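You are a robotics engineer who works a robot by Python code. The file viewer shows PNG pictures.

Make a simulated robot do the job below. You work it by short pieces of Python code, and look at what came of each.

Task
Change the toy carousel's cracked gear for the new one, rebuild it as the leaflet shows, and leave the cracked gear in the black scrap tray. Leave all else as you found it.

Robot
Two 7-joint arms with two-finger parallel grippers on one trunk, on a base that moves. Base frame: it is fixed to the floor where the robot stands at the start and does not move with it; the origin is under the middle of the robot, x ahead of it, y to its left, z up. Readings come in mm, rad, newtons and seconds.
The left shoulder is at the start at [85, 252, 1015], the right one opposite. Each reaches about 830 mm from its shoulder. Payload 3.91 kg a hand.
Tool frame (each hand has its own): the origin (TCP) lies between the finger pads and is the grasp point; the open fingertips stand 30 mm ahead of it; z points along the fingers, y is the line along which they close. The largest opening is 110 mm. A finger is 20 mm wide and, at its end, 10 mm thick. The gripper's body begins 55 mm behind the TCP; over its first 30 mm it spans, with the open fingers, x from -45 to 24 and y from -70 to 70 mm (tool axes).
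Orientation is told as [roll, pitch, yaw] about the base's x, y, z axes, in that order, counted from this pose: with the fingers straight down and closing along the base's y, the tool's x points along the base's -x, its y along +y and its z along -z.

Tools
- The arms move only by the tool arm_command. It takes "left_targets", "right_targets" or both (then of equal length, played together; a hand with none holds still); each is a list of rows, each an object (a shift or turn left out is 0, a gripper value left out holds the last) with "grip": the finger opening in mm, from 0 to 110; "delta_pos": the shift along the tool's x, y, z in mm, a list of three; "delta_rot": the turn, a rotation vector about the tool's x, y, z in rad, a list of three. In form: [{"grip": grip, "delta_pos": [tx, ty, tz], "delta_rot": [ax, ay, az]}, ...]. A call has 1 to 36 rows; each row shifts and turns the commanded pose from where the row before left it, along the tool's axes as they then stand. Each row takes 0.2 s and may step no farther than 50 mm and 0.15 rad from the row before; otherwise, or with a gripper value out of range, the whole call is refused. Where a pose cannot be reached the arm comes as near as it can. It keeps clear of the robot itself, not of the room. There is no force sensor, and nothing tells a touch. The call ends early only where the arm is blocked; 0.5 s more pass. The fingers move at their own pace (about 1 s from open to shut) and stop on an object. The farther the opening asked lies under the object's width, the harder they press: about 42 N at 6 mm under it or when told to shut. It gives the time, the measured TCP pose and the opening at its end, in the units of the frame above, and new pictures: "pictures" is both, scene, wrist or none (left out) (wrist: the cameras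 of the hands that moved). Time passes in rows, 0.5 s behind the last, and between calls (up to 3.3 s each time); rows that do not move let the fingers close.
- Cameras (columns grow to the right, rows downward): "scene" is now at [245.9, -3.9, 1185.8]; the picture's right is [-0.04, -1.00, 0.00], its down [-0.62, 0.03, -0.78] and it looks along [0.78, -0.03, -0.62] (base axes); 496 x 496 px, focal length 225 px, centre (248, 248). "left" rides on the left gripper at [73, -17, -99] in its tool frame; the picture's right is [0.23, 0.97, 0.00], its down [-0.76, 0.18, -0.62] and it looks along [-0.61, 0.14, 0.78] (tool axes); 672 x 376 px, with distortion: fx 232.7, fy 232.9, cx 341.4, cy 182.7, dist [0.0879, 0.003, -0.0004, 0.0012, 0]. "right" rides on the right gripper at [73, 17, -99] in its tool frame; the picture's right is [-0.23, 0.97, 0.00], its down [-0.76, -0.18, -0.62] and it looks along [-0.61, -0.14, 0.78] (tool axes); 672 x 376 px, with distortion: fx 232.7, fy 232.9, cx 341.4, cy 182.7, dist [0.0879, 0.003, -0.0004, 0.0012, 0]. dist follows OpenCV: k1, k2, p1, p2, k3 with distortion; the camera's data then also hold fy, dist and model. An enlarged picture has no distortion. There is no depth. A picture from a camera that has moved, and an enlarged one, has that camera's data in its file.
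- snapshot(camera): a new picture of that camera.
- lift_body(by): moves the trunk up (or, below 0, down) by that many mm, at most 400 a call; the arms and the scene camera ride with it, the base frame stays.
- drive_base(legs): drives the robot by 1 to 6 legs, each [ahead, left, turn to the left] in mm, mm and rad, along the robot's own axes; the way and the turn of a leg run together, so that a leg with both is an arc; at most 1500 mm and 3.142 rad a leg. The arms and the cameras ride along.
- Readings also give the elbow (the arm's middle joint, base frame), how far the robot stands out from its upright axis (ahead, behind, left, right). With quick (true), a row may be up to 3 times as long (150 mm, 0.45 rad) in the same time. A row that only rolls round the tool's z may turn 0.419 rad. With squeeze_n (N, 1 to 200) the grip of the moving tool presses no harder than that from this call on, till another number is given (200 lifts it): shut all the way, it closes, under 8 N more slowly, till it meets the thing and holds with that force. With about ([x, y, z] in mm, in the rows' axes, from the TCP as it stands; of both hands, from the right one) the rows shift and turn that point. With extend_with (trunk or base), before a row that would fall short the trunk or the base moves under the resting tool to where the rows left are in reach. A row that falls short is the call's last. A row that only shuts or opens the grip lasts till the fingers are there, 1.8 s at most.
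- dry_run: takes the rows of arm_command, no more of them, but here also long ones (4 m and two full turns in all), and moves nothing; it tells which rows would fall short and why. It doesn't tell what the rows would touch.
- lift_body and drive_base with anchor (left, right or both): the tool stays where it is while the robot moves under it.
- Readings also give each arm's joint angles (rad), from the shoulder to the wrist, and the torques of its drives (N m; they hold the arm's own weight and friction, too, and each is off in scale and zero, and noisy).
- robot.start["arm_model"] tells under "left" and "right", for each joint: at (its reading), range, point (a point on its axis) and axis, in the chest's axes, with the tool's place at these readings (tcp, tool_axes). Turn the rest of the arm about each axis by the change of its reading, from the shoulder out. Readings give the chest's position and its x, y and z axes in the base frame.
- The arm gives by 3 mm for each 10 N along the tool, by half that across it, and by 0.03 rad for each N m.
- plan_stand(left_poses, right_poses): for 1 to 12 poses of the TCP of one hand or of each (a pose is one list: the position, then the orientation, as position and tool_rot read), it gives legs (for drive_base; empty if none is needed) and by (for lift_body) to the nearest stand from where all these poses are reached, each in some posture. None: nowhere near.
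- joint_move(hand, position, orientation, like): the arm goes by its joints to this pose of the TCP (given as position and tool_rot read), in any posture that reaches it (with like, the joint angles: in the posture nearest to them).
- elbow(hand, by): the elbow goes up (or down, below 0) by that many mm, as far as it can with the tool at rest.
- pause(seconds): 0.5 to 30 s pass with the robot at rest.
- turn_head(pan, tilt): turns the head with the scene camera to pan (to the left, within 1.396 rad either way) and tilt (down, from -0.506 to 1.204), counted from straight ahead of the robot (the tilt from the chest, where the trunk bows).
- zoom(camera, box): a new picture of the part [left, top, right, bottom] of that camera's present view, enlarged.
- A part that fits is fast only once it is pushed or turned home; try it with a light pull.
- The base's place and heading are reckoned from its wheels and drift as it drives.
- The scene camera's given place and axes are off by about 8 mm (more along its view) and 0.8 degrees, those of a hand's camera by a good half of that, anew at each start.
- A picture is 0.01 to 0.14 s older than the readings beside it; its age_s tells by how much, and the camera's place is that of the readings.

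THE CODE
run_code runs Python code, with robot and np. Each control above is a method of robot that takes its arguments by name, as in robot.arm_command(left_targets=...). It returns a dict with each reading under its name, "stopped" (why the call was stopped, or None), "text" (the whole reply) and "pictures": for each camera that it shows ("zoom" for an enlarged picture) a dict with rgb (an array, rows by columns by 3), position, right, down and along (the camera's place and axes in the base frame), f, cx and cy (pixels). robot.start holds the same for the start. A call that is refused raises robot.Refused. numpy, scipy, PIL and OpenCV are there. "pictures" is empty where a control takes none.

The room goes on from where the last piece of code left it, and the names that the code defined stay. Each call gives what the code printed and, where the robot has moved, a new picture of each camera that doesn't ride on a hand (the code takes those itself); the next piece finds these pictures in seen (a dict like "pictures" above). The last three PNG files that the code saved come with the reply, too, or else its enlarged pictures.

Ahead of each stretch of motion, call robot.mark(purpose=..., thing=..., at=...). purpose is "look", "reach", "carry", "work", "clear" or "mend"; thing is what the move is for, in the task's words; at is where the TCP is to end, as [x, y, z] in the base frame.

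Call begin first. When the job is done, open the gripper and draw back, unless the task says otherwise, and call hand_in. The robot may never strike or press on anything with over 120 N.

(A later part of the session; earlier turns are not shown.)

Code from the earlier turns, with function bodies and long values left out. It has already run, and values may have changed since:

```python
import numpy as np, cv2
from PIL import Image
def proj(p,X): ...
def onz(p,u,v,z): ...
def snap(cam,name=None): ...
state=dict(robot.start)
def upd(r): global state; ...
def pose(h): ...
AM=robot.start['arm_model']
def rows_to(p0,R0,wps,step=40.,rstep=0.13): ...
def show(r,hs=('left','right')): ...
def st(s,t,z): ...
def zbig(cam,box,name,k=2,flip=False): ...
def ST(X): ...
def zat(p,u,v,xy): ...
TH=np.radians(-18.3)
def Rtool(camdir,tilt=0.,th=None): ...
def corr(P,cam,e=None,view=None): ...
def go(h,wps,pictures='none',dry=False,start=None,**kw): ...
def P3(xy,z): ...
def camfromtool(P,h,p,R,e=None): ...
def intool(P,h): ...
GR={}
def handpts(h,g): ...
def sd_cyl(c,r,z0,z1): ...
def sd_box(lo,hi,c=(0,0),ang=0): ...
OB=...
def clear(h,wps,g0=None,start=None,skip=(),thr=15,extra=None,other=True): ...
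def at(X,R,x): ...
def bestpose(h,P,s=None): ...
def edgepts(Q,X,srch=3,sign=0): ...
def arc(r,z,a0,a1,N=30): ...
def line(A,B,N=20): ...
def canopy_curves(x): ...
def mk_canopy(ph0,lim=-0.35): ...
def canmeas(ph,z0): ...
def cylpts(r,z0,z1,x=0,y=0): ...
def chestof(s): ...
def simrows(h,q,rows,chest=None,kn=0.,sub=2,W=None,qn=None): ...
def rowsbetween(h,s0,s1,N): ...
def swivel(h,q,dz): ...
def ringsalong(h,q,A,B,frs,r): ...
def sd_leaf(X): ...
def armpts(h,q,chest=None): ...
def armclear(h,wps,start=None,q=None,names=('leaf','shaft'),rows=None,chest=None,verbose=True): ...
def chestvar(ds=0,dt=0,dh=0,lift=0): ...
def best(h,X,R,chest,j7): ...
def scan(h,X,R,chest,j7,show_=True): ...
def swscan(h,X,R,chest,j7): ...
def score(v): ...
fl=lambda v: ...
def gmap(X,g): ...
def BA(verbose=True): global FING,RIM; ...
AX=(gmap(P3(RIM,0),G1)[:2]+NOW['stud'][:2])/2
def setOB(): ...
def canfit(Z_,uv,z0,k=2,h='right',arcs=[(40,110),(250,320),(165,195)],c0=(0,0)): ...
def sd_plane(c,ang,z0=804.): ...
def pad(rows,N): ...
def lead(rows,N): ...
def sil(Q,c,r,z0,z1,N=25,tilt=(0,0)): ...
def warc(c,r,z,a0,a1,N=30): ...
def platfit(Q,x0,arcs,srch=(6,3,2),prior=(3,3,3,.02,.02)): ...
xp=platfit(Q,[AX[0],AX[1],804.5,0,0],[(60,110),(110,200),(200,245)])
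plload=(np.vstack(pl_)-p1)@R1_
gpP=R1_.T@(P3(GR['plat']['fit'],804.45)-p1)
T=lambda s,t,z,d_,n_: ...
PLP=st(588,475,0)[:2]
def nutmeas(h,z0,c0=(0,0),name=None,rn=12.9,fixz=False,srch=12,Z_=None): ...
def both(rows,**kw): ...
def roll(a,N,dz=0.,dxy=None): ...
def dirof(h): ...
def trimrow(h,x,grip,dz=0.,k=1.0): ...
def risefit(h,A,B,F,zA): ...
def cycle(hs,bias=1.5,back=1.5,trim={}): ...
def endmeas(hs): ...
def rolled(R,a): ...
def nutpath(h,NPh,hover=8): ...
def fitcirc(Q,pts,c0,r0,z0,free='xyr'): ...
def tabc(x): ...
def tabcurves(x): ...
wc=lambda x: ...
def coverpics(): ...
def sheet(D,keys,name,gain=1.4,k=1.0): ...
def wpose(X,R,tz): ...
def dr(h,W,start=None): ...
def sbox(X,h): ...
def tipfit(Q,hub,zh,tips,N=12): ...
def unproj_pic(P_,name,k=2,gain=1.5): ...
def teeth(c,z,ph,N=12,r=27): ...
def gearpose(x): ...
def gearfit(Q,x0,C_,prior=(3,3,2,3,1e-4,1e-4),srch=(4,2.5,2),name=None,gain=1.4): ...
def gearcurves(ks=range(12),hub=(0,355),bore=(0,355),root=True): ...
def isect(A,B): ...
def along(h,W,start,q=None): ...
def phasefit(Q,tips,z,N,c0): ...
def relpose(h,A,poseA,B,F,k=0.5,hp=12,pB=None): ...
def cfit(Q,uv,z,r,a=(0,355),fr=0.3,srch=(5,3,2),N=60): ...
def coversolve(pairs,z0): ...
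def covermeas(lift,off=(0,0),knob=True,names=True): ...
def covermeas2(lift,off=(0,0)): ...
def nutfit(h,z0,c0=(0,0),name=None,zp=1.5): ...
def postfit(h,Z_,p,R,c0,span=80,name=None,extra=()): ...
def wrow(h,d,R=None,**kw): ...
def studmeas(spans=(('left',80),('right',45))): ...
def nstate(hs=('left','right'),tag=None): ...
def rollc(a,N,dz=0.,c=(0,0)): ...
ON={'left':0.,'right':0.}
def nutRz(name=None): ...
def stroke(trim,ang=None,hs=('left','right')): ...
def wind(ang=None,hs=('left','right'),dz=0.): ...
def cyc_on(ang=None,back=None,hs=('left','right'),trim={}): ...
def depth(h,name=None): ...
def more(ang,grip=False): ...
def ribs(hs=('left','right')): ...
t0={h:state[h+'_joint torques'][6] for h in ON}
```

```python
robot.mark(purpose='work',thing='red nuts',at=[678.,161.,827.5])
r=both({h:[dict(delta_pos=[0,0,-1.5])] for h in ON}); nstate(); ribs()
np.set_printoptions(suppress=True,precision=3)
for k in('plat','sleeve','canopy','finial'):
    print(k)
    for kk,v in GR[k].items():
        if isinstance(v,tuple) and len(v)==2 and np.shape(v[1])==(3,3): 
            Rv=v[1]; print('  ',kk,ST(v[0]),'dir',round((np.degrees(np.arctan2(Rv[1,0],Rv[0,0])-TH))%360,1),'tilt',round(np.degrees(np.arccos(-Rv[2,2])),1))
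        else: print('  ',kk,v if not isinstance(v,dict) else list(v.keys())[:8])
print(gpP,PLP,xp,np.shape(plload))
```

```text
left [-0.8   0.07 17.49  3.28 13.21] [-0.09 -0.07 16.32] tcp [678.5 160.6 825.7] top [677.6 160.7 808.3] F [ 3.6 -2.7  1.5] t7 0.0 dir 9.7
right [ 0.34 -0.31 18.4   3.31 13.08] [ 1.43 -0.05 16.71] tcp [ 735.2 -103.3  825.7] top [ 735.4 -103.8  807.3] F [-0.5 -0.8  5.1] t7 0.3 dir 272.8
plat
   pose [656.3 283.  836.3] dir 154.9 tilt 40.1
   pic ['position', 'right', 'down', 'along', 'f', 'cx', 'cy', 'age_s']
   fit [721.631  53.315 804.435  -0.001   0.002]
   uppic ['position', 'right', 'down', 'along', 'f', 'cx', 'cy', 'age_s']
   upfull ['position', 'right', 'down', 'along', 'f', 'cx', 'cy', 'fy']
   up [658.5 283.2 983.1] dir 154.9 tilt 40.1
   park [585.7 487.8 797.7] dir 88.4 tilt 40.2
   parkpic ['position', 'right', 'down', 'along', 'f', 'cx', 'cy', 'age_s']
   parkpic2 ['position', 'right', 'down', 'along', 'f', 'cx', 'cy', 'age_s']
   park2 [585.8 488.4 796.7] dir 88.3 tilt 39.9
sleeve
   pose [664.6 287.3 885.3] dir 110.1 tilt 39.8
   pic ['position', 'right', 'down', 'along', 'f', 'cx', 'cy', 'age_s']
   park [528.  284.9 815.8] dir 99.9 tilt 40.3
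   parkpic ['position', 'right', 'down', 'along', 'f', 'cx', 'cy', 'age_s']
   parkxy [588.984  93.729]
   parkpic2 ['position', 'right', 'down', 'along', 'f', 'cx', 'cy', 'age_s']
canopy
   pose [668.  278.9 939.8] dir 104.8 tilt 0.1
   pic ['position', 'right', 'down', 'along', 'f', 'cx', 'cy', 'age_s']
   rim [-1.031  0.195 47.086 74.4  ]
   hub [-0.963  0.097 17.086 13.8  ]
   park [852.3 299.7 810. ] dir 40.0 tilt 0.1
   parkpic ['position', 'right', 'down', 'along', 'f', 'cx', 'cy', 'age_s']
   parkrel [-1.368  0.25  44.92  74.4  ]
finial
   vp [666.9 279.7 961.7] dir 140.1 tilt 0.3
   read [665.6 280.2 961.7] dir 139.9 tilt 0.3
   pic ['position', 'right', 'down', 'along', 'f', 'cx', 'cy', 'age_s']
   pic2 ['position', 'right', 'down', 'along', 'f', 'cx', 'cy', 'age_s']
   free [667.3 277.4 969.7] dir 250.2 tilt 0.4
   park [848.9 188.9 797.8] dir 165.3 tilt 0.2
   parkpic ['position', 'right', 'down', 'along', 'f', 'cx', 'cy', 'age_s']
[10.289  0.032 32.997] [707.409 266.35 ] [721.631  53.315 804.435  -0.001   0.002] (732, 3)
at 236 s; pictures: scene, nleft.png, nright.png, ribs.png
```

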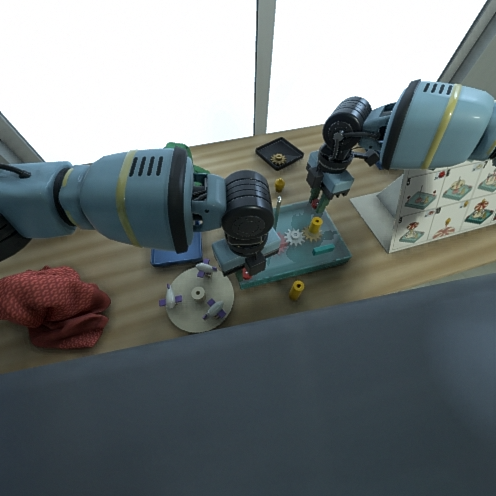

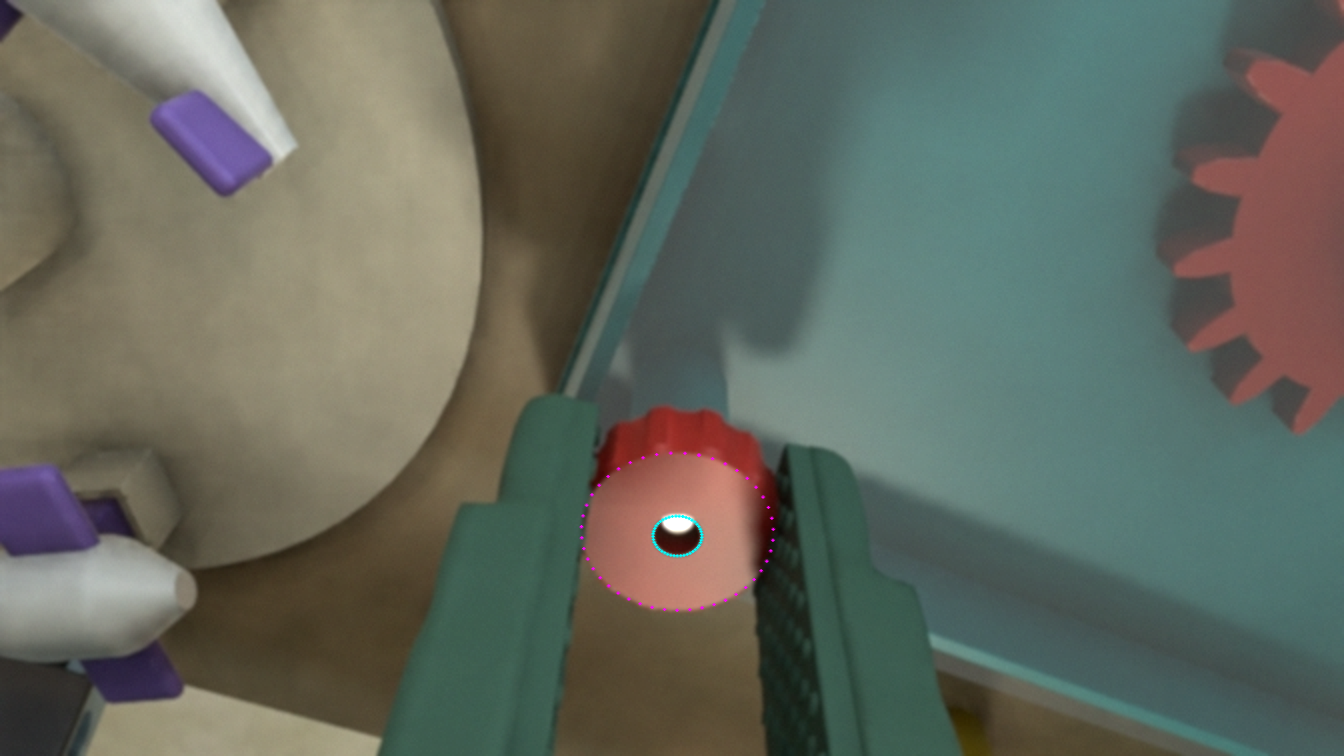

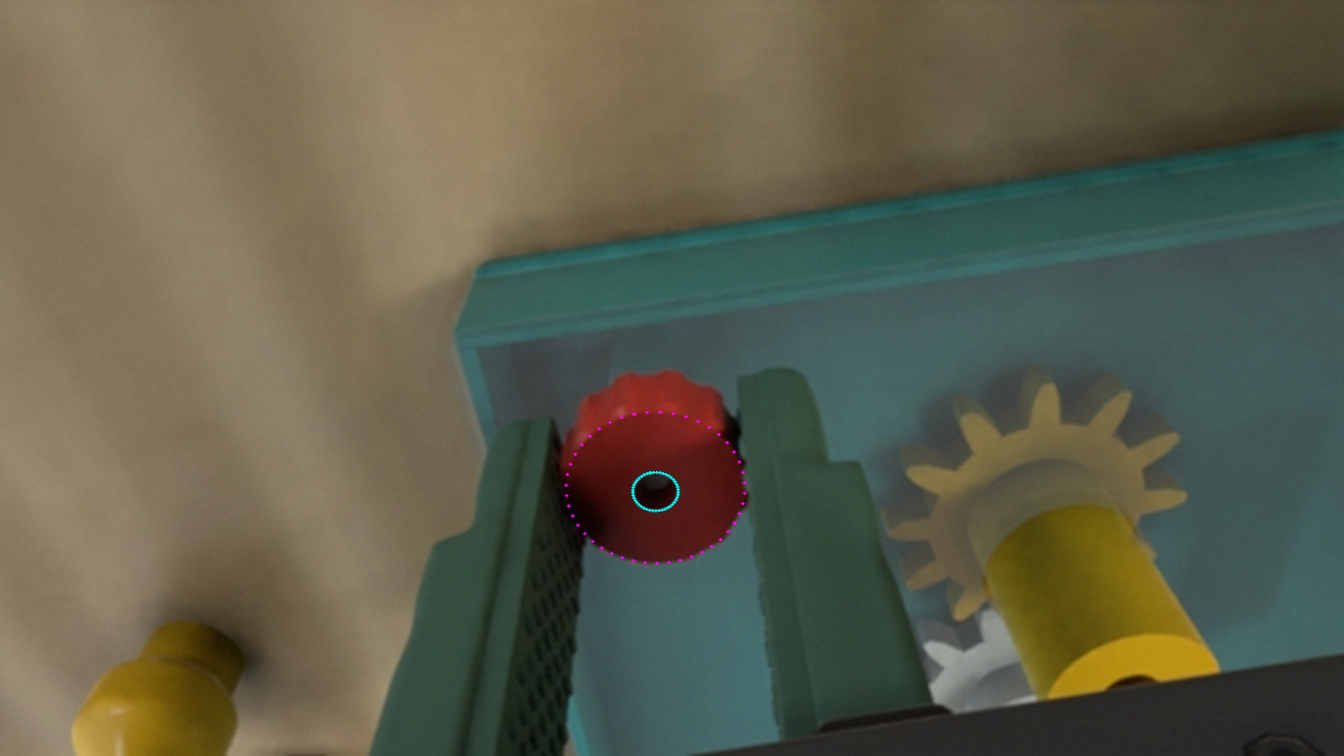

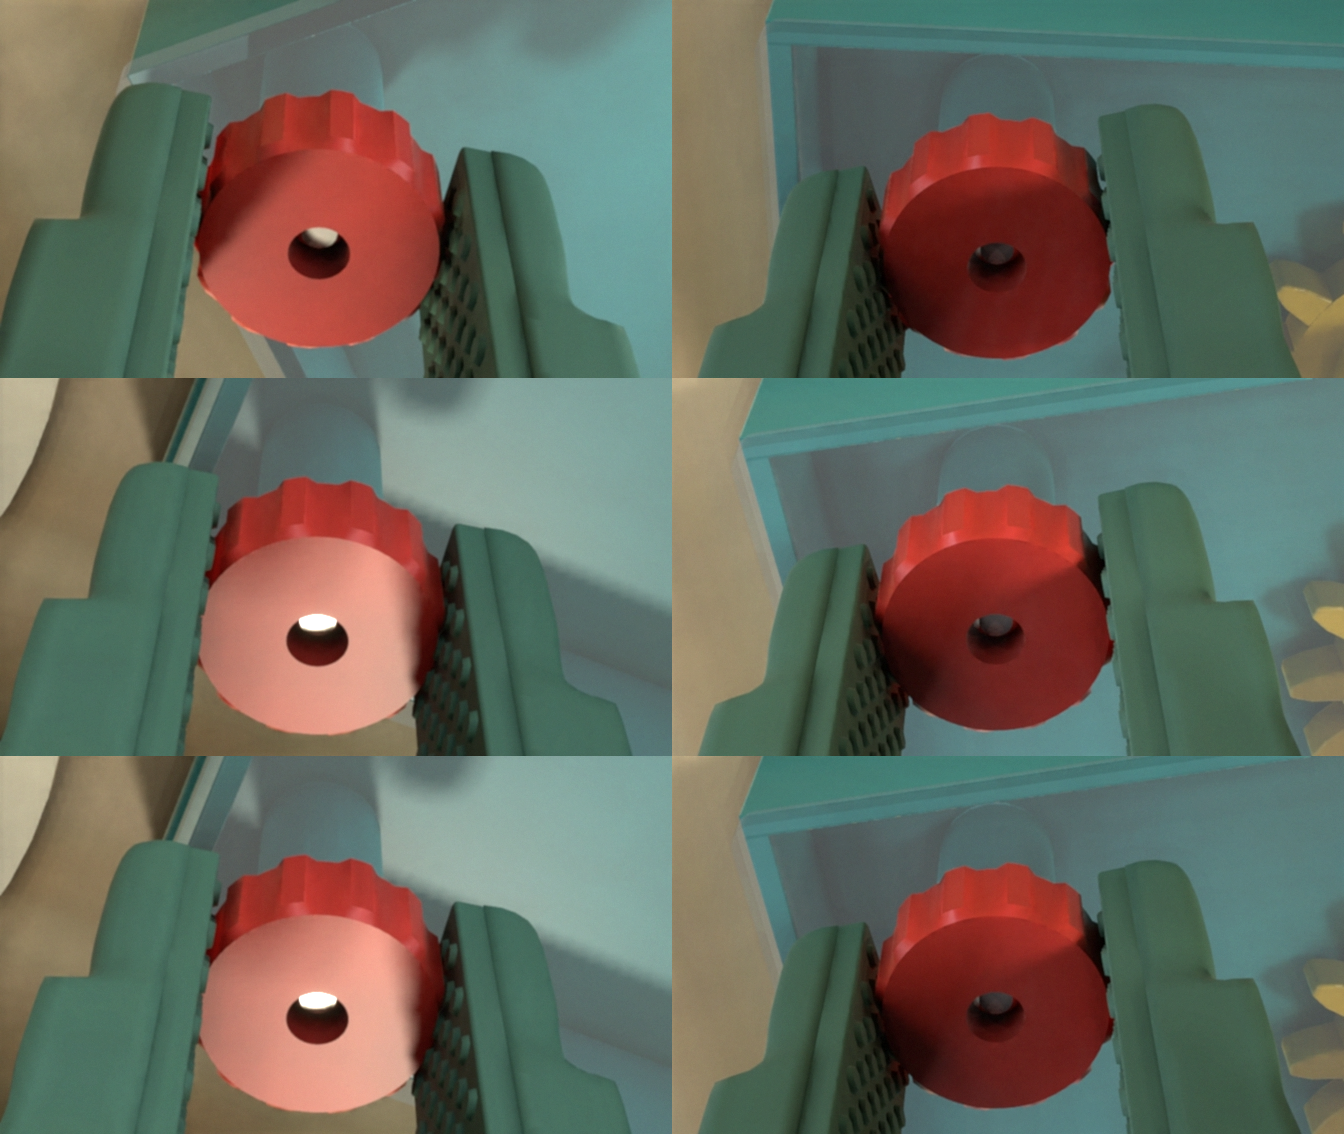

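```python
import inspect
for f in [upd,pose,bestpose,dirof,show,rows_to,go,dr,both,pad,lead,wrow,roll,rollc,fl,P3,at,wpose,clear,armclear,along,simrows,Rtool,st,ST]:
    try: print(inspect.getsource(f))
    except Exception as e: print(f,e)
```

```text
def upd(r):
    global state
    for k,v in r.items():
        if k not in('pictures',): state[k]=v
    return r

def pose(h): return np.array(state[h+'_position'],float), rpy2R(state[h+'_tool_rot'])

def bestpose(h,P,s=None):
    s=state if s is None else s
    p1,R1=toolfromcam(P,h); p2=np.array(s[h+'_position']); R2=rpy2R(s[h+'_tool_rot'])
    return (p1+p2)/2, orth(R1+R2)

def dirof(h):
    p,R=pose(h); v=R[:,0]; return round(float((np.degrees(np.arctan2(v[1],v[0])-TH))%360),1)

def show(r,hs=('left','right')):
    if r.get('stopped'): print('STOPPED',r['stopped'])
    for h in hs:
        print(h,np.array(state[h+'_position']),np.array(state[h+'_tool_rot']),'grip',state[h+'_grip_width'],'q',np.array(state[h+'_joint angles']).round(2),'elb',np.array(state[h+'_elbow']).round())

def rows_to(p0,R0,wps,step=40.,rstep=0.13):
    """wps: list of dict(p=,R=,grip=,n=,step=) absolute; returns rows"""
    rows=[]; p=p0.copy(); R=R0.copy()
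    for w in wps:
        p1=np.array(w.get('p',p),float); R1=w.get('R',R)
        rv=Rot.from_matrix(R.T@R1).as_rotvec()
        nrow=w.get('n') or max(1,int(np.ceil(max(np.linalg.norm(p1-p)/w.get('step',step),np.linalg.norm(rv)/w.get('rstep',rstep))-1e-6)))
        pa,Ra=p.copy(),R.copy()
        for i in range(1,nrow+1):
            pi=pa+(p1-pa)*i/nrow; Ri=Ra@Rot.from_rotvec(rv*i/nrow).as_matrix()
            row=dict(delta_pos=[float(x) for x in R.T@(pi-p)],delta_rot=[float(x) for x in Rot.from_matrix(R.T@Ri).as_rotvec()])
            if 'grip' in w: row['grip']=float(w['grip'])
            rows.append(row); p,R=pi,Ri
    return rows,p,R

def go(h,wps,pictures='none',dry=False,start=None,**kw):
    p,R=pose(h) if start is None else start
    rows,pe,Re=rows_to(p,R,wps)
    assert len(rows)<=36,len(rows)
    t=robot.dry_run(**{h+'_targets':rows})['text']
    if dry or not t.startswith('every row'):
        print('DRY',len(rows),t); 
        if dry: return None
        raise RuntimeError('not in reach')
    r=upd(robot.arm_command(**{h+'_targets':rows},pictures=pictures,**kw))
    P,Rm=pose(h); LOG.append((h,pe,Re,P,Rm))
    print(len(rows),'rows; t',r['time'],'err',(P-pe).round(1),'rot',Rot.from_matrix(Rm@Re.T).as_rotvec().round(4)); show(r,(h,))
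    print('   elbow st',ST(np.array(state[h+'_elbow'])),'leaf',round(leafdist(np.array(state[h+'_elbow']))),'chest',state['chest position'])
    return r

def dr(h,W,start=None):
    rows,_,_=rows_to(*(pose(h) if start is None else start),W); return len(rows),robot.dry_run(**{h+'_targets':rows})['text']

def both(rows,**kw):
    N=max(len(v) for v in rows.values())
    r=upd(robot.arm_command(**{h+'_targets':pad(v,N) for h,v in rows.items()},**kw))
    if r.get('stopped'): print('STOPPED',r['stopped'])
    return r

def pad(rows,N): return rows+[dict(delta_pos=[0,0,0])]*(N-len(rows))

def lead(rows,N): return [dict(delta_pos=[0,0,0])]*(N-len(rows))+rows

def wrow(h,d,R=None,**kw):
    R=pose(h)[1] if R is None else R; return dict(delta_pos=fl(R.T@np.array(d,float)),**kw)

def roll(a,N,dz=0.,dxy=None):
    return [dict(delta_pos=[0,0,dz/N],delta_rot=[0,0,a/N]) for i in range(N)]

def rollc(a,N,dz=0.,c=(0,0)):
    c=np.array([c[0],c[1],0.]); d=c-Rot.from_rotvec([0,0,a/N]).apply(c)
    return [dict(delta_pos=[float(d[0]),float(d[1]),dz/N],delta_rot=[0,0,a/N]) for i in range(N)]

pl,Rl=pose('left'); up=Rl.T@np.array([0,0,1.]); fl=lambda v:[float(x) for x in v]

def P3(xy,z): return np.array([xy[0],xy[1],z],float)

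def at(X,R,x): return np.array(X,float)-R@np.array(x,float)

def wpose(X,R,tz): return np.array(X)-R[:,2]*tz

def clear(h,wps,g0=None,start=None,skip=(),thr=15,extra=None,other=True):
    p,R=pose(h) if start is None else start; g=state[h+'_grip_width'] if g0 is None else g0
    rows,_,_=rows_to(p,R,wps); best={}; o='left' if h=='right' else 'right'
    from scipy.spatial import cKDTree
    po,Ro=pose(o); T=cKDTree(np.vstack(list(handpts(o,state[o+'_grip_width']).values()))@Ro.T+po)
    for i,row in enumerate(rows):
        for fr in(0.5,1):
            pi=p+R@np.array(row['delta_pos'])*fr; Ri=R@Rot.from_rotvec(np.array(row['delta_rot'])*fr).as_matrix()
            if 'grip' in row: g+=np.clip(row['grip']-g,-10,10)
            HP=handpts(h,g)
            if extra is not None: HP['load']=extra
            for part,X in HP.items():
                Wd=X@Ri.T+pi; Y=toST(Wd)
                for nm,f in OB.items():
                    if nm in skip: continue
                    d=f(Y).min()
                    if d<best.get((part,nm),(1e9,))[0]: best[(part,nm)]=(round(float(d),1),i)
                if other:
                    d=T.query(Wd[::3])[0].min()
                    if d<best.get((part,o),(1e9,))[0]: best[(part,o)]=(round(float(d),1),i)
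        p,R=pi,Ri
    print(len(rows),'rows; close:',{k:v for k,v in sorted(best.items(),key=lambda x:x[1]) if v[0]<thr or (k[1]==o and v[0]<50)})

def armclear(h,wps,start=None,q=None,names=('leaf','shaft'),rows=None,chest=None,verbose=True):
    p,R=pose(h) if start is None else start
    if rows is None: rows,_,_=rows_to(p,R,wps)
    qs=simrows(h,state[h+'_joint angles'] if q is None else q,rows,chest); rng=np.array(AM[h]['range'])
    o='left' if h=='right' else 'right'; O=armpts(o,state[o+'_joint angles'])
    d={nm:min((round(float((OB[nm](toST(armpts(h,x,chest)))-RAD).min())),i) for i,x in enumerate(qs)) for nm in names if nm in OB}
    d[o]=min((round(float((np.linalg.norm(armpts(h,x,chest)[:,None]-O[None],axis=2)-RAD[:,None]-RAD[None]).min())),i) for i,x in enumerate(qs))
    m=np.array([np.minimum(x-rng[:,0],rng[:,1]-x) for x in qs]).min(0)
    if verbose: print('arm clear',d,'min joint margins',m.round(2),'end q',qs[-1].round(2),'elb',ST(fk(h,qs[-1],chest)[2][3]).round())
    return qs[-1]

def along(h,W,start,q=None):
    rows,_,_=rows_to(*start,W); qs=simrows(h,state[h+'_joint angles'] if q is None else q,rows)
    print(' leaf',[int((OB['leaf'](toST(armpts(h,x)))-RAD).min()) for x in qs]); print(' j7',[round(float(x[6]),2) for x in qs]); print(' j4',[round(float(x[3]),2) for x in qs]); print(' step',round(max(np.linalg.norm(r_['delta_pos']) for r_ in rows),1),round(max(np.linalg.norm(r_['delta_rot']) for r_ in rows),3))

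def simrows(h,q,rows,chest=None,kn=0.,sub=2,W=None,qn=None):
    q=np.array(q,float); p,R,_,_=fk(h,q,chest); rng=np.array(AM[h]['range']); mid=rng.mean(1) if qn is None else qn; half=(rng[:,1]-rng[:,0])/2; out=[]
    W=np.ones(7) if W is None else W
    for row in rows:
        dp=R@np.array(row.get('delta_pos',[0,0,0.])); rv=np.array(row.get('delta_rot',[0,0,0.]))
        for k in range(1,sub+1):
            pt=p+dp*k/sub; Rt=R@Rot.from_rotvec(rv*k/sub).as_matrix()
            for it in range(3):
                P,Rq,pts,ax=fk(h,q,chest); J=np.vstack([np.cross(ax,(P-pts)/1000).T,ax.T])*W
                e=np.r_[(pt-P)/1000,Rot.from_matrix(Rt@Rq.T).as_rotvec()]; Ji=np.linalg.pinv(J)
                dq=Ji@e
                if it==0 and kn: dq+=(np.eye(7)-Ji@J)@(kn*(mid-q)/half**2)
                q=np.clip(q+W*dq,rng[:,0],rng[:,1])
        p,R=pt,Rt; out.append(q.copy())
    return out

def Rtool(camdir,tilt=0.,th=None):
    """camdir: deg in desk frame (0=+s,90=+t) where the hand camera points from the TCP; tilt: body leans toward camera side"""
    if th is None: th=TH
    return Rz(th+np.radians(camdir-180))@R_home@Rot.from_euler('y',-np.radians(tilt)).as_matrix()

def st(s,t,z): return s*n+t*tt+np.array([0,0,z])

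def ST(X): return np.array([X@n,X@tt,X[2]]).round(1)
at 236 s; pictures: none, as the robot has not moved
```

```python
for k,v in GR.items():
    print(k)
    for kk,vv in v.items():
        if isinstance(vv,tuple) and len(vv)==2 and hasattr(vv[0],'shape'): print('   ',kk,np.round(ST(vv[0]),1),np.round(vv[0],1))
        else: print('   ',kk,type(vv), (list(vv.keys()) if isinstance(vv,dict) else (vv if not hasattr(vv,'shape') or vv.size<20 else vv.shape)))
for k,v in OB.items(): print(k,v)
print(state.keys())
show()
```

```text
finial
    vp [666.9 279.7 961.7] [721.   56.2 961.7]
    read [665.6 280.2 961.7] [719.9  57.  961.7]
    pic <class 'dict'> ['position', 'right', 'down', 'along', 'f', 'cx', 'cy', 'age_s', 'rgb']
    pic2 <class 'dict'> ['position', 'right', 'down', 'along', 'f', 'cx', 'cy', 'age_s', 'rgb']
    free [667.3 277.4 969.7] [720.7  53.8 969.7]
    park [848.9 188.9 797.8] [865.2 -87.2 797.8]
    parkpic <class 'dict'> ['position', 'right', 'down', 'along', 'f', 'cx', 'cy', 'age_s', 'rgb']
canopy
    pose [668.  278.9 939.8] [721.7  55.  939.8]
    pic <class 'dict'> ['position', 'right', 'down', 'along', 'f', 'cx', 'cy', 'age_s', 'rgb']
    rim <class 'numpy.ndarray'> [-1.031  0.195 47.086 74.4  ]
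    hub <class 'numpy.ndarray'> [-0.963  0.097 17.086 13.8  ]
    park [852.3 299.7 810. ] [903.3  17.  810. ]
    parkpic <class 'dict'> ['position', 'right', 'down', 'along', 'f', 'cx', 'cy', 'age_s', 'rgb']
    parkrel <class 'numpy.ndarray'> [-1.368  0.25  44.92  74.4  ]
sleeve
    pose [664.6 287.3 885.3] [721.2  64.1 885.3]
    pic <class 'dict'> ['position', 'right', 'down', 'along', 'f', 'cx', 'cy', 'age_s', 'rgb']
    park [528.  284.9 815.8] [590.8 104.7 815.8]
    parkpic <class 'dict'> ['position', 'right', 'down', 'along', 'f', 'cx', 'cy', 'age_s', 'rgb']
    parkxy <class 'numpy.ndarray'> [588.984  93.729]
    parkpic2 <class 'dict'> ['position', 'right', 'down', 'along', 'f', 'cx', 'cy', 'age_s', 'rgb']
plat
    pose [656.3 283.  836.3] [712.   62.6 836.3]
    pic <class 'dict'> ['position', 'right', 'down', 'along', 'f', 'cx', 'cy', 'age_s', 'rgb']
    fit <class 'numpy.ndarray'> [721.631  53.315 804.435  -0.001   0.002]
    uppic <class 'dict'> ['position', 'right', 'down', 'along', 'f', 'cx', 'cy', 'age_s', 'rgb']
    upfull <class 'dict'> ['position', 'right', 'down', 'along', 'f', 'cx', 'cy', 'fy', 'dist', 'model', 'age_s', 'rgb']
    up [658.5 283.2 983.1] [714.1  62.1 983.1]
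    park [585.7 487.8 797.7] [709.3 279.2 797.7]
    parkpic <class 'dict'> ['position', 'right', 'down', 'along', 'f', 'cx', 'cy', 'age_s', 'rgb']
    parkpic2 <class 'dict'> ['position', 'right', 'down', 'along', 'f', 'cx', 'cy', 'age_s', 'rgb']
    park2 [585.8 488.4 796.7] [709.5 279.7 796.7]
nutleft
    off [593.4 366.7 837.7] [678.5 161.8 837.7]
    dir <class 'float'> 246.0
    park [521.7 360.9 794.5] [608.7 178.8 794.5]
    pos <class 'numpy.ndarray'> [606.222 179.563 774.934]
nutright
    off [731.6 133.1 836.2] [ 736.4 -103.3  836.2]
    dir <class 'float'> 187.4
    park [801.2 149.9 798.1] [ 807.7 -109.2  798.1]
    pos <class 'numpy.ndarray'> [ 805.654 -107.762  778.371]
studR
Traceback (most recent call last):
  File "code176", line 3, in <module>
    for kk,vv in v.items():
                 ^^^^^^^
AttributeError: 'numpy.ndarray' object has no attribute 'items'. Did you mean: 'item'?
at 236 s; pictures: none, as the robot has not moved
```

```python
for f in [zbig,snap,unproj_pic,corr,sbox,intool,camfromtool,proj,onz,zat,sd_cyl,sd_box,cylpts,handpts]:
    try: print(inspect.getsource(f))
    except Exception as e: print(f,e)
print(list(OB.keys()))
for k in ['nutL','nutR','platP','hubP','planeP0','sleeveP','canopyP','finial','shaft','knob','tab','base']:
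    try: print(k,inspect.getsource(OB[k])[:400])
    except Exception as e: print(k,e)
show({})
print(state['chest position'])
S=robot.snapshot(camera='scene')['pictures']['scene']
Image.fromarray(S['rgb']).resize((992,992),Image.BICUBIC).save('s.png')
```

```text
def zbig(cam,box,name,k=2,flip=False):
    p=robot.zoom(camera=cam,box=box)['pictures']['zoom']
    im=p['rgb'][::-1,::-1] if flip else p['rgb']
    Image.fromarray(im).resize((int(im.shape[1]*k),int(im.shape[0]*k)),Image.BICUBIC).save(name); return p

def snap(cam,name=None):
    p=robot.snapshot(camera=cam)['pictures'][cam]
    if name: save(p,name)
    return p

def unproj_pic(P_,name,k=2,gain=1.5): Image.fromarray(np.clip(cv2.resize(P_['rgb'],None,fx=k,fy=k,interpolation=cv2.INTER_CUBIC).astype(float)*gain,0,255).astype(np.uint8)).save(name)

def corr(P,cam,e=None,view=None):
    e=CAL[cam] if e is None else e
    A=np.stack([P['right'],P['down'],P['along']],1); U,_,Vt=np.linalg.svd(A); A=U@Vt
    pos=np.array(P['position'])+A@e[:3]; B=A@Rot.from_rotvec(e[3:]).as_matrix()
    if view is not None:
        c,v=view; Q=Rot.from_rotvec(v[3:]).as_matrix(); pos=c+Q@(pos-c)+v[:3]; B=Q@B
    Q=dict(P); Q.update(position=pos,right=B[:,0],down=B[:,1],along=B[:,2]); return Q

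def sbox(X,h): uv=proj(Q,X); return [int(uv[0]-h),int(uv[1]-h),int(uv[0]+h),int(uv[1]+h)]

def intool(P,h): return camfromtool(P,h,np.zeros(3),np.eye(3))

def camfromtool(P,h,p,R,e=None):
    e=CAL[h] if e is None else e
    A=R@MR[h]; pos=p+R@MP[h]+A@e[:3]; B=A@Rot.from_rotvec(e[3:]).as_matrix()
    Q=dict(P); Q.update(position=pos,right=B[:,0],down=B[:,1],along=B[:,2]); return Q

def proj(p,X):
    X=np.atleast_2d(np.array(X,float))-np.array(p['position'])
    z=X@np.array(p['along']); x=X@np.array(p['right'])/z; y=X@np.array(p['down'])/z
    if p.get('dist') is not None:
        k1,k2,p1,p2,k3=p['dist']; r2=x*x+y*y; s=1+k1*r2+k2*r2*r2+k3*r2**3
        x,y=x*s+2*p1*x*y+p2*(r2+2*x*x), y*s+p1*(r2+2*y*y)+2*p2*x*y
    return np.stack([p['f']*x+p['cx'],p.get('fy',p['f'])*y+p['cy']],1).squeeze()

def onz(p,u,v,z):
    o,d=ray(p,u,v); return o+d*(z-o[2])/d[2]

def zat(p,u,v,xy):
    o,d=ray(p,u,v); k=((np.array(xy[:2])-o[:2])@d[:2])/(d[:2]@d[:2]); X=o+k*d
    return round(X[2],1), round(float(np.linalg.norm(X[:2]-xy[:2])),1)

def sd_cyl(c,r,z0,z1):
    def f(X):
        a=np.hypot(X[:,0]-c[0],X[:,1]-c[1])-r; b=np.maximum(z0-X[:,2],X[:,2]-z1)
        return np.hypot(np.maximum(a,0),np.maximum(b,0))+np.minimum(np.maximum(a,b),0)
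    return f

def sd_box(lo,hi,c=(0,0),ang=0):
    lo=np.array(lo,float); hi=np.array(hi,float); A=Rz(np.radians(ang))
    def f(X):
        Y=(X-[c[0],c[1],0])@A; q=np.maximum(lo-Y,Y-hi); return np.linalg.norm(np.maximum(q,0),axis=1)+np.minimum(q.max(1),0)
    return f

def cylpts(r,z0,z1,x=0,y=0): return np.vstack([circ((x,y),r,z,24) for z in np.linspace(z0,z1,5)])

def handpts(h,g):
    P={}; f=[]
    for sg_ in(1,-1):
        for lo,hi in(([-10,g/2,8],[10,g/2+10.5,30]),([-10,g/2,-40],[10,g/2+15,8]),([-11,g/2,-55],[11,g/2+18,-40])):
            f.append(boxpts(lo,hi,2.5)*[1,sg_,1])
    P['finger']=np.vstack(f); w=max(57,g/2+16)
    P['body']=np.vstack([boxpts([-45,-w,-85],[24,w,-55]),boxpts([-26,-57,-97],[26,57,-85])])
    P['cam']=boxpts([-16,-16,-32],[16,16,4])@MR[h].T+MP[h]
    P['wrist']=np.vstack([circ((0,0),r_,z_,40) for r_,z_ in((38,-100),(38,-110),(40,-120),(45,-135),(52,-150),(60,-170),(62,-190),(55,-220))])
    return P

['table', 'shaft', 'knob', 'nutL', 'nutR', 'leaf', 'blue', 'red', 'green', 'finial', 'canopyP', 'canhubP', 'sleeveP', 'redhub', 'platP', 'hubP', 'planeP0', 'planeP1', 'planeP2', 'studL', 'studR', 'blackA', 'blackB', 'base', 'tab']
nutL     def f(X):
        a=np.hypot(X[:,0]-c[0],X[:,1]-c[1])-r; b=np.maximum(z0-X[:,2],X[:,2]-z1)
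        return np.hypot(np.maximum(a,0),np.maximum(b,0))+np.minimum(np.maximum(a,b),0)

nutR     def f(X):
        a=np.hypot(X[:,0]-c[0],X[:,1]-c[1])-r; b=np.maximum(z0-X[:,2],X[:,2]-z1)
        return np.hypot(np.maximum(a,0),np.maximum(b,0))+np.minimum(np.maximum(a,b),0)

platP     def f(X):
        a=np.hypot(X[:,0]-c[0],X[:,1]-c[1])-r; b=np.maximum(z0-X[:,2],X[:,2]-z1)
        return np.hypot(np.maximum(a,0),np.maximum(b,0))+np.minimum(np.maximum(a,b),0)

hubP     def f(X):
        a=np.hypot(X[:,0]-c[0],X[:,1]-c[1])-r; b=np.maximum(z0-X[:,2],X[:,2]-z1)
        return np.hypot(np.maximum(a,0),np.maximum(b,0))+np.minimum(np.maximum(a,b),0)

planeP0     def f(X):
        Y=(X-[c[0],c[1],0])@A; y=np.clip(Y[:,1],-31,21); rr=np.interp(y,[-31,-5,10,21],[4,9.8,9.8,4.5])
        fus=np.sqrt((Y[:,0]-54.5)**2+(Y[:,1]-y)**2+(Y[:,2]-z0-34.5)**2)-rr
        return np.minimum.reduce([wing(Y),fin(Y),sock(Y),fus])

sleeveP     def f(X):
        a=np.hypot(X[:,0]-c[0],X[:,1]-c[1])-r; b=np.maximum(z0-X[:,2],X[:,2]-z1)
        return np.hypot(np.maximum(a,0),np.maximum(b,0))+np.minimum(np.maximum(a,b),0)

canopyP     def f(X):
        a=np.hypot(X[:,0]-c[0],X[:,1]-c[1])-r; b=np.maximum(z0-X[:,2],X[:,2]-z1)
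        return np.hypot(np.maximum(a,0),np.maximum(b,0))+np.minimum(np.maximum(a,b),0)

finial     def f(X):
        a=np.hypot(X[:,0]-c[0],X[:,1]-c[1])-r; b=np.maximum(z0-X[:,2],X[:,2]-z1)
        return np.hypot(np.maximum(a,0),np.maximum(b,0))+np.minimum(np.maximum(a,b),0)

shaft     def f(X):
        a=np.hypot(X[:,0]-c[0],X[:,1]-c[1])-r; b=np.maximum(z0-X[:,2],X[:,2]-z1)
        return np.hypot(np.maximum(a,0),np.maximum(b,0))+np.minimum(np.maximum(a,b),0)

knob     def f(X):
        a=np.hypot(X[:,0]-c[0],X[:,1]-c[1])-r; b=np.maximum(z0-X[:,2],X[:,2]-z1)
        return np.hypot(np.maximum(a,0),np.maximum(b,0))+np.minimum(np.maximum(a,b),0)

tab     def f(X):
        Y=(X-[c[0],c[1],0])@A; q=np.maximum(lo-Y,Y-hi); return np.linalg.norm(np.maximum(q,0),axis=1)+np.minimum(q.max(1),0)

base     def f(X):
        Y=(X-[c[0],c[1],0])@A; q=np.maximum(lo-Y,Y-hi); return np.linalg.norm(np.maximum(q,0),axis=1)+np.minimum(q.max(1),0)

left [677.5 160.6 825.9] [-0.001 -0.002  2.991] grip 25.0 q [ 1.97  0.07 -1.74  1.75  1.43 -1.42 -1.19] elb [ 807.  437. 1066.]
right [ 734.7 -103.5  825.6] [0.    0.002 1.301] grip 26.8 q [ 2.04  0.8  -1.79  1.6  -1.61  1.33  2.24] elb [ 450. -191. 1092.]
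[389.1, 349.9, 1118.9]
at 236 s; pictures: s.png
```

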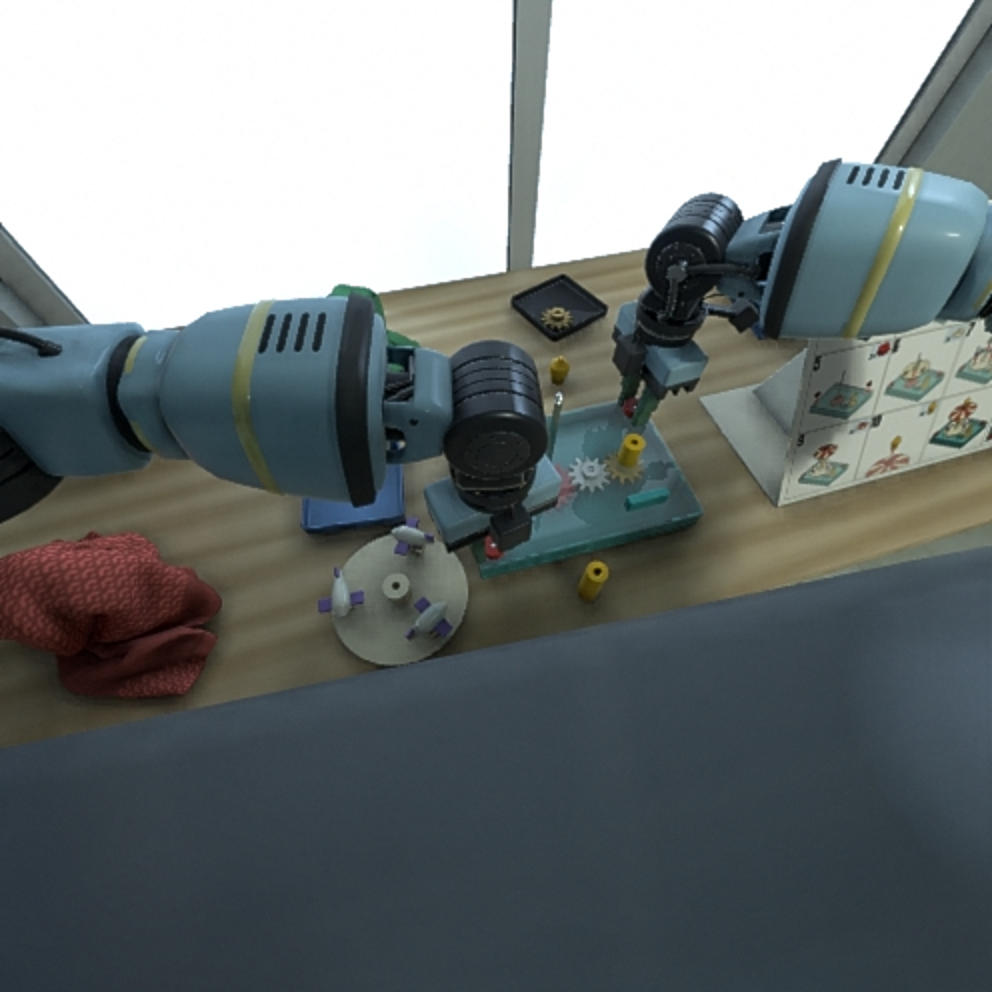

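```python
OB['nutL']=sd_cyl((592.6,364.7),13.7,790,809.5); OB['nutR']=sd_cyl((730.6,132.3),13.7,790,809.5)
Z=zbig('scene',[380,150,496,266],'leaf.png',2)
ims=[cv2.resize(GR['plat'][k]['rgb'],(800,int(800*GR['plat'][k]['rgb'].shape[0]/GR['plat'][k]['rgb'].shape[1])),interpolation=cv2.INTER_CUBIC) for k in ['pic','uppic','parkpic','parkpic2']]
H=max(i.shape[0] for i in ims); ims=[np.pad(i,((0,H-i.shape[0]),(0,0),(0,0))) for i in ims]
Image.fromarray(np.clip(np.vstack([np.hstack(ims[:2]),np.hstack(ims[2:])])*1.3,0,255).astype(np.uint8)).save('pp.png')
Q=corr(snap('scene'),'scene'); Zp=zbig('scene',sbox(P3(PLP,775),45),'plat.png',2)
print(AM['left']['range'],AM['right']['range'])
```

```text
[[-1.15192, 2.96706], [-0.40143, 2.56563], [-2.56563, 2.56563], [0.03491, 2.51327], [-2.86234, 2.86234], [-2.00713, 2.00713], [-3.00197, 3.00197]] [[-1.15192, 2.96706], [-0.40143, 2.56563], [-2.56563, 2.56563], [0.03491, 2.51327], [-2.86234, 2.86234], [-2.00713, 2.00713], [-3.00197, 3.00197]]
at 236 s; pictures: leaf.png, pp.png, plat.png
```

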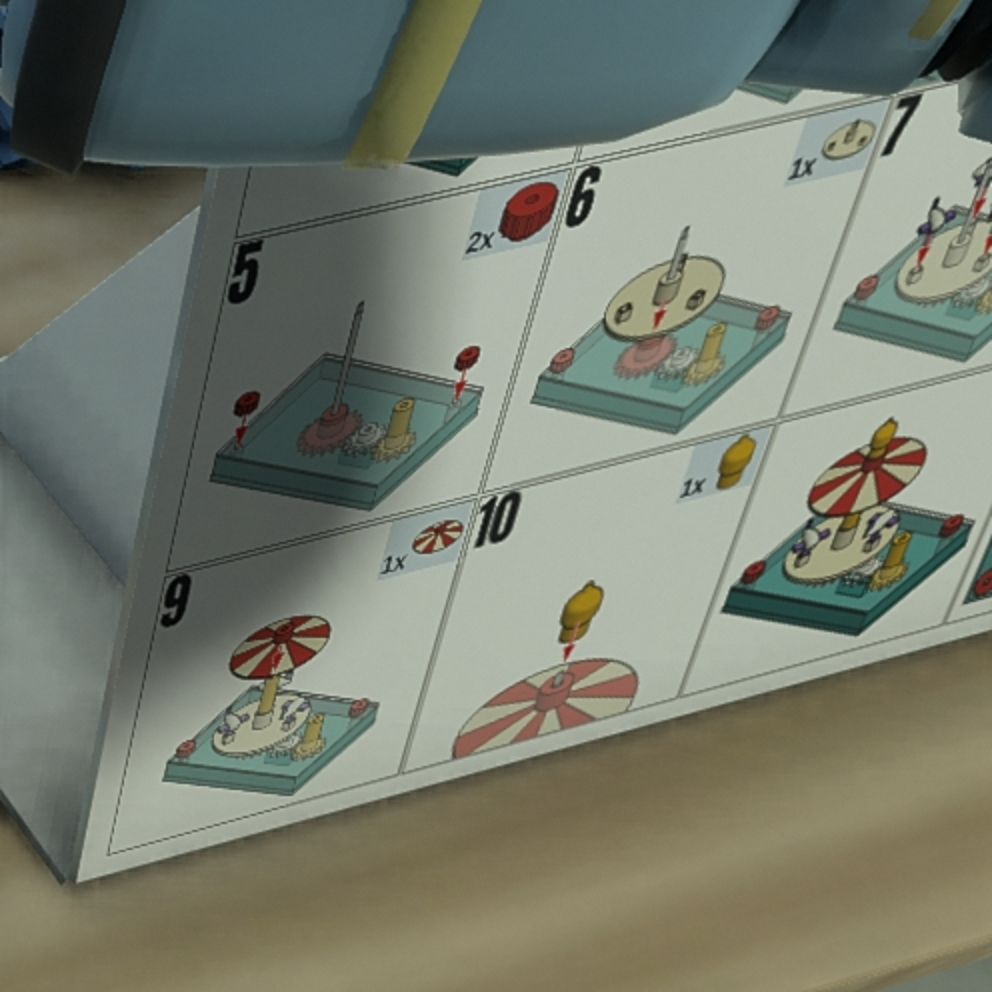

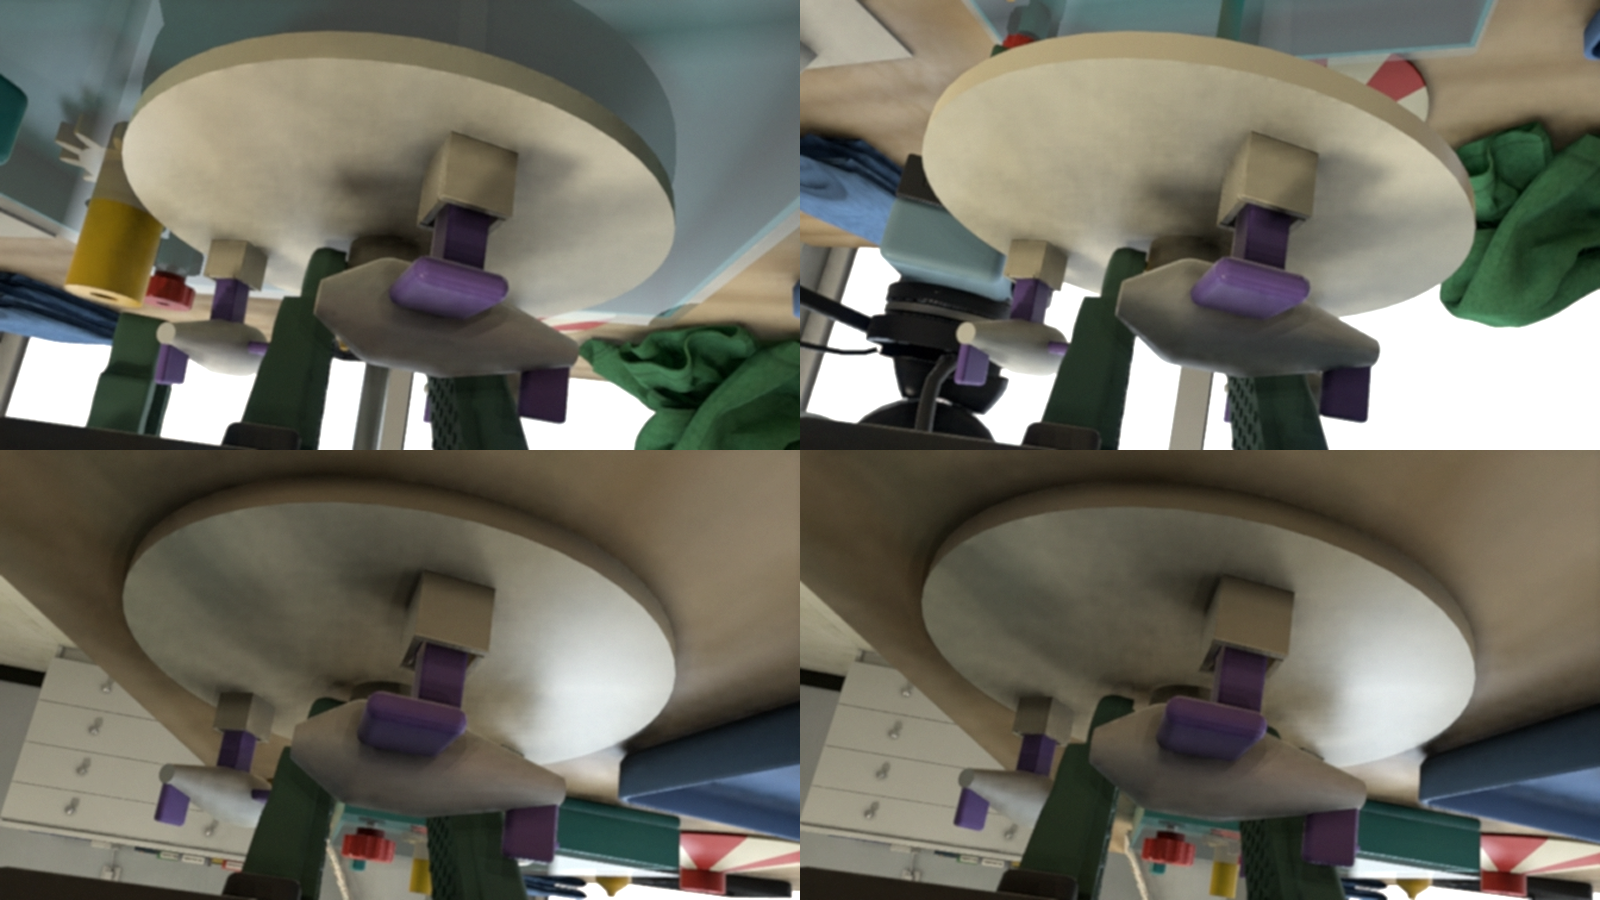

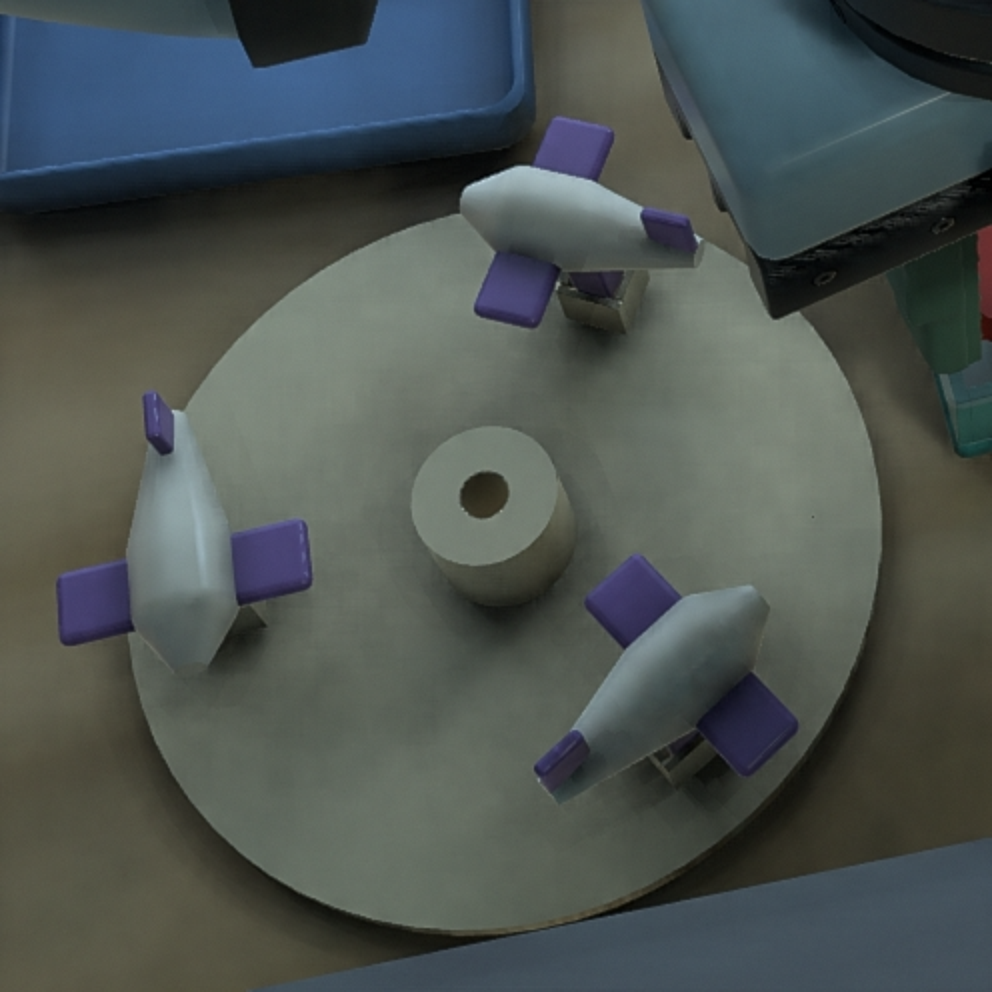

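```python
pk,Rk=GR['plat']['park2']
pl,Rl=pose('left'); pr,Rr=pose('right')
pre=pk-Rk[:,2]*28; pre0=pk-Rk[:,2]*70
print(ST(pre),ST(pre0))
WL=[dict(p=pl,R=Rl,grip=35,n=1),dict(p=pl+[0,0,22],n=1),dict(p=st(592,380,874),R=Rtool(18,4),n=2),dict(p=st(590,470,882),R=Rtool(55,22),n=6),dict(p=st(588,530,865),R=Rtool(82,36),n=4),dict(p=pre0,R=Rk,n=2),dict(p=pre,R=Rk,n=2)]
clear('left',WL,g0=35,thr=20); qL=armclear('left',WL); print(dr('left',WL)); along('left',WL,pose('left'))
pc,Rc=GR['canopy']['park']
for z in (880,900,920,940):
  for d in (40,20,0):
    Qr=camfromtool(GR['plat']['upfull'],'right',P3(pc,z),Rtool(d)); print(z,d,'tip',proj(Qr,P3(AX,933)).round(),'disc',proj(Qr,P3(AX,945)).round(),'hubtop',proj(Qr,P3(AX,975)).round(),'seat',proj(Qr,P3(AX,804)).round(),'fingers',proj(intool(GR['plat']['upfull'],'right'),[[0,22,30],[0,-22,30],[10,22,-40],[10,-22,-40]]).round().tolist())
unproj_pic(snap('right'),'r.png')
```

```text
[586.2 506.3 818.2] [586.9 533.2 850.4]
18 rows; close: {('finger', 'nutL'): (3.3, 0), ('finger', 'base'): (3.9, 0), ('finger', 'planeP0'): (5.6, 17), ('cam', 'red'): (5.6, 17), ('finger', 'hubP'): (9.6, 17), ('finger', 'planeP1'): (12.1, 17), ('finger', 'studL'): (14.0, 0), ('finger', 'planeP2'): (18.8, 17)}
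arm clear {'leaf': (323, 0), 'shaft': (94, 0), 'right': (171, 1)} min joint margins [0.95 0.47 0.83 0.21 1.23 0.53 1.81] end q [ 1.6   0.91 -1.54  2.24  1.25 -0.8  -0.21] elb [ 525.  928. 1004.]
(18, 'every row is in reach')
 leaf [322, 325, 334, 344, 365, 386, 408, 432, 455, 479, 508, 537, 564, 591, 598, 605, 591, 576]
 j7 [-1.19, -1.18, -1.13, -1.07, -0.99, -0.92, -0.84, -0.77, -0.7, -0.64, -0.57, -0.5, -0.44, -0.38, -0.33, -0.28, -0.25, -0.21]
 j4 [1.75, 1.76, 1.79, 1.81, 1.85, 1.9, 1.95, 1.99, 2.03, 2.07, 2.13, 2.19, 2.23, 2.28, 2.29, 2.31, 2.28, 2.24]
 step 22.0 0.132
880 40 tip [263. 388.] disc [258. 411.] hubtop [242. 484.] seat [292. 249.] fingers [[374.0, 143.0], [310.0, 156.0], [390.0, 208.0], [285.0, 225.0]]
880 20 tip [341. 390.] disc [341. 412.] hubtop [341. 482.] seat [341. 254.] fingers [[374.0, 143.0], [310.0, 156.0], [390.0, 208.0], [285.0, 225.0]]
880 0 tip [420. 388.] disc [425. 411.] hubtop [441. 484.] seat [391. 249.] fingers [[374.0, 143.0], [310.0, 156.0], [390.0, 208.0], [285.0, 225.0]]
900 40 tip [270. 356.] disc [266. 375.] hubtop [253. 432.] seat [294. 236.] fingers [[374.0, 143.0], [310.0, 156.0], [390.0, 208.0], [285.0, 225.0]]
900 20 tip [341. 359.] disc [341. 377.] hubtop [341. 433.] seat [341. 242.] fingers [[374.0, 143.0], [310.0, 156.0], [390.0, 208.0], [285.0, 225.0]]
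900 0 tip [413. 356.] disc [417. 375.] hubtop [430. 432.] seat [388. 237.] fingers [[374.0, 143.0], [310.0, 156.0], [390.0, 208.0], [285.0, 225.0]]
920 40 tip [275. 329.] disc [272. 345.] hubtop [262. 392.] seat [297. 225.] fingers [[374.0, 143.0], [310.0, 156.0], [390.0, 208.0], [285.0, 225.0]]
920 20 tip [341. 333.] disc [341. 348.] hubtop [341. 394.] seat [341. 230.] fingers [[374.0, 143.0], [310.0, 156.0], [390.0, 208.0], [285.0, 225.0]]
920 0 tip [407. 330.] disc [411. 345.] hubtop [421. 392.] seat [386. 225.] fingers [[374.0, 143.0], [310.0, 156.0], [390.0, 208.0], [285.0, 225.0]]
940 40 tip [280. 307.] disc [277. 320.] hubtop [269. 359.] seat [299. 215.] fingers [[374.0, 143.0], [310.0, 156.0], [390.0, 208.0], [285.0, 225.0]]
940 20 tip [341. 311.] disc [341. 324.] hubtop [341. 362.] seat [341. 220.] fingers [[374.0, 143.0], [310.0, 156.0], [390.0, 208.0], [285.0, 225.0]]
940 0 tip [403. 307.] disc [405. 320.] hubtop [414. 359.] seat [384. 215.] fingers [[374.0, 143.0], [310.0, 156.0], [390.0, 208.0], [285.0, 225.0]]
at 236 s; pictures: scene, r.png
```

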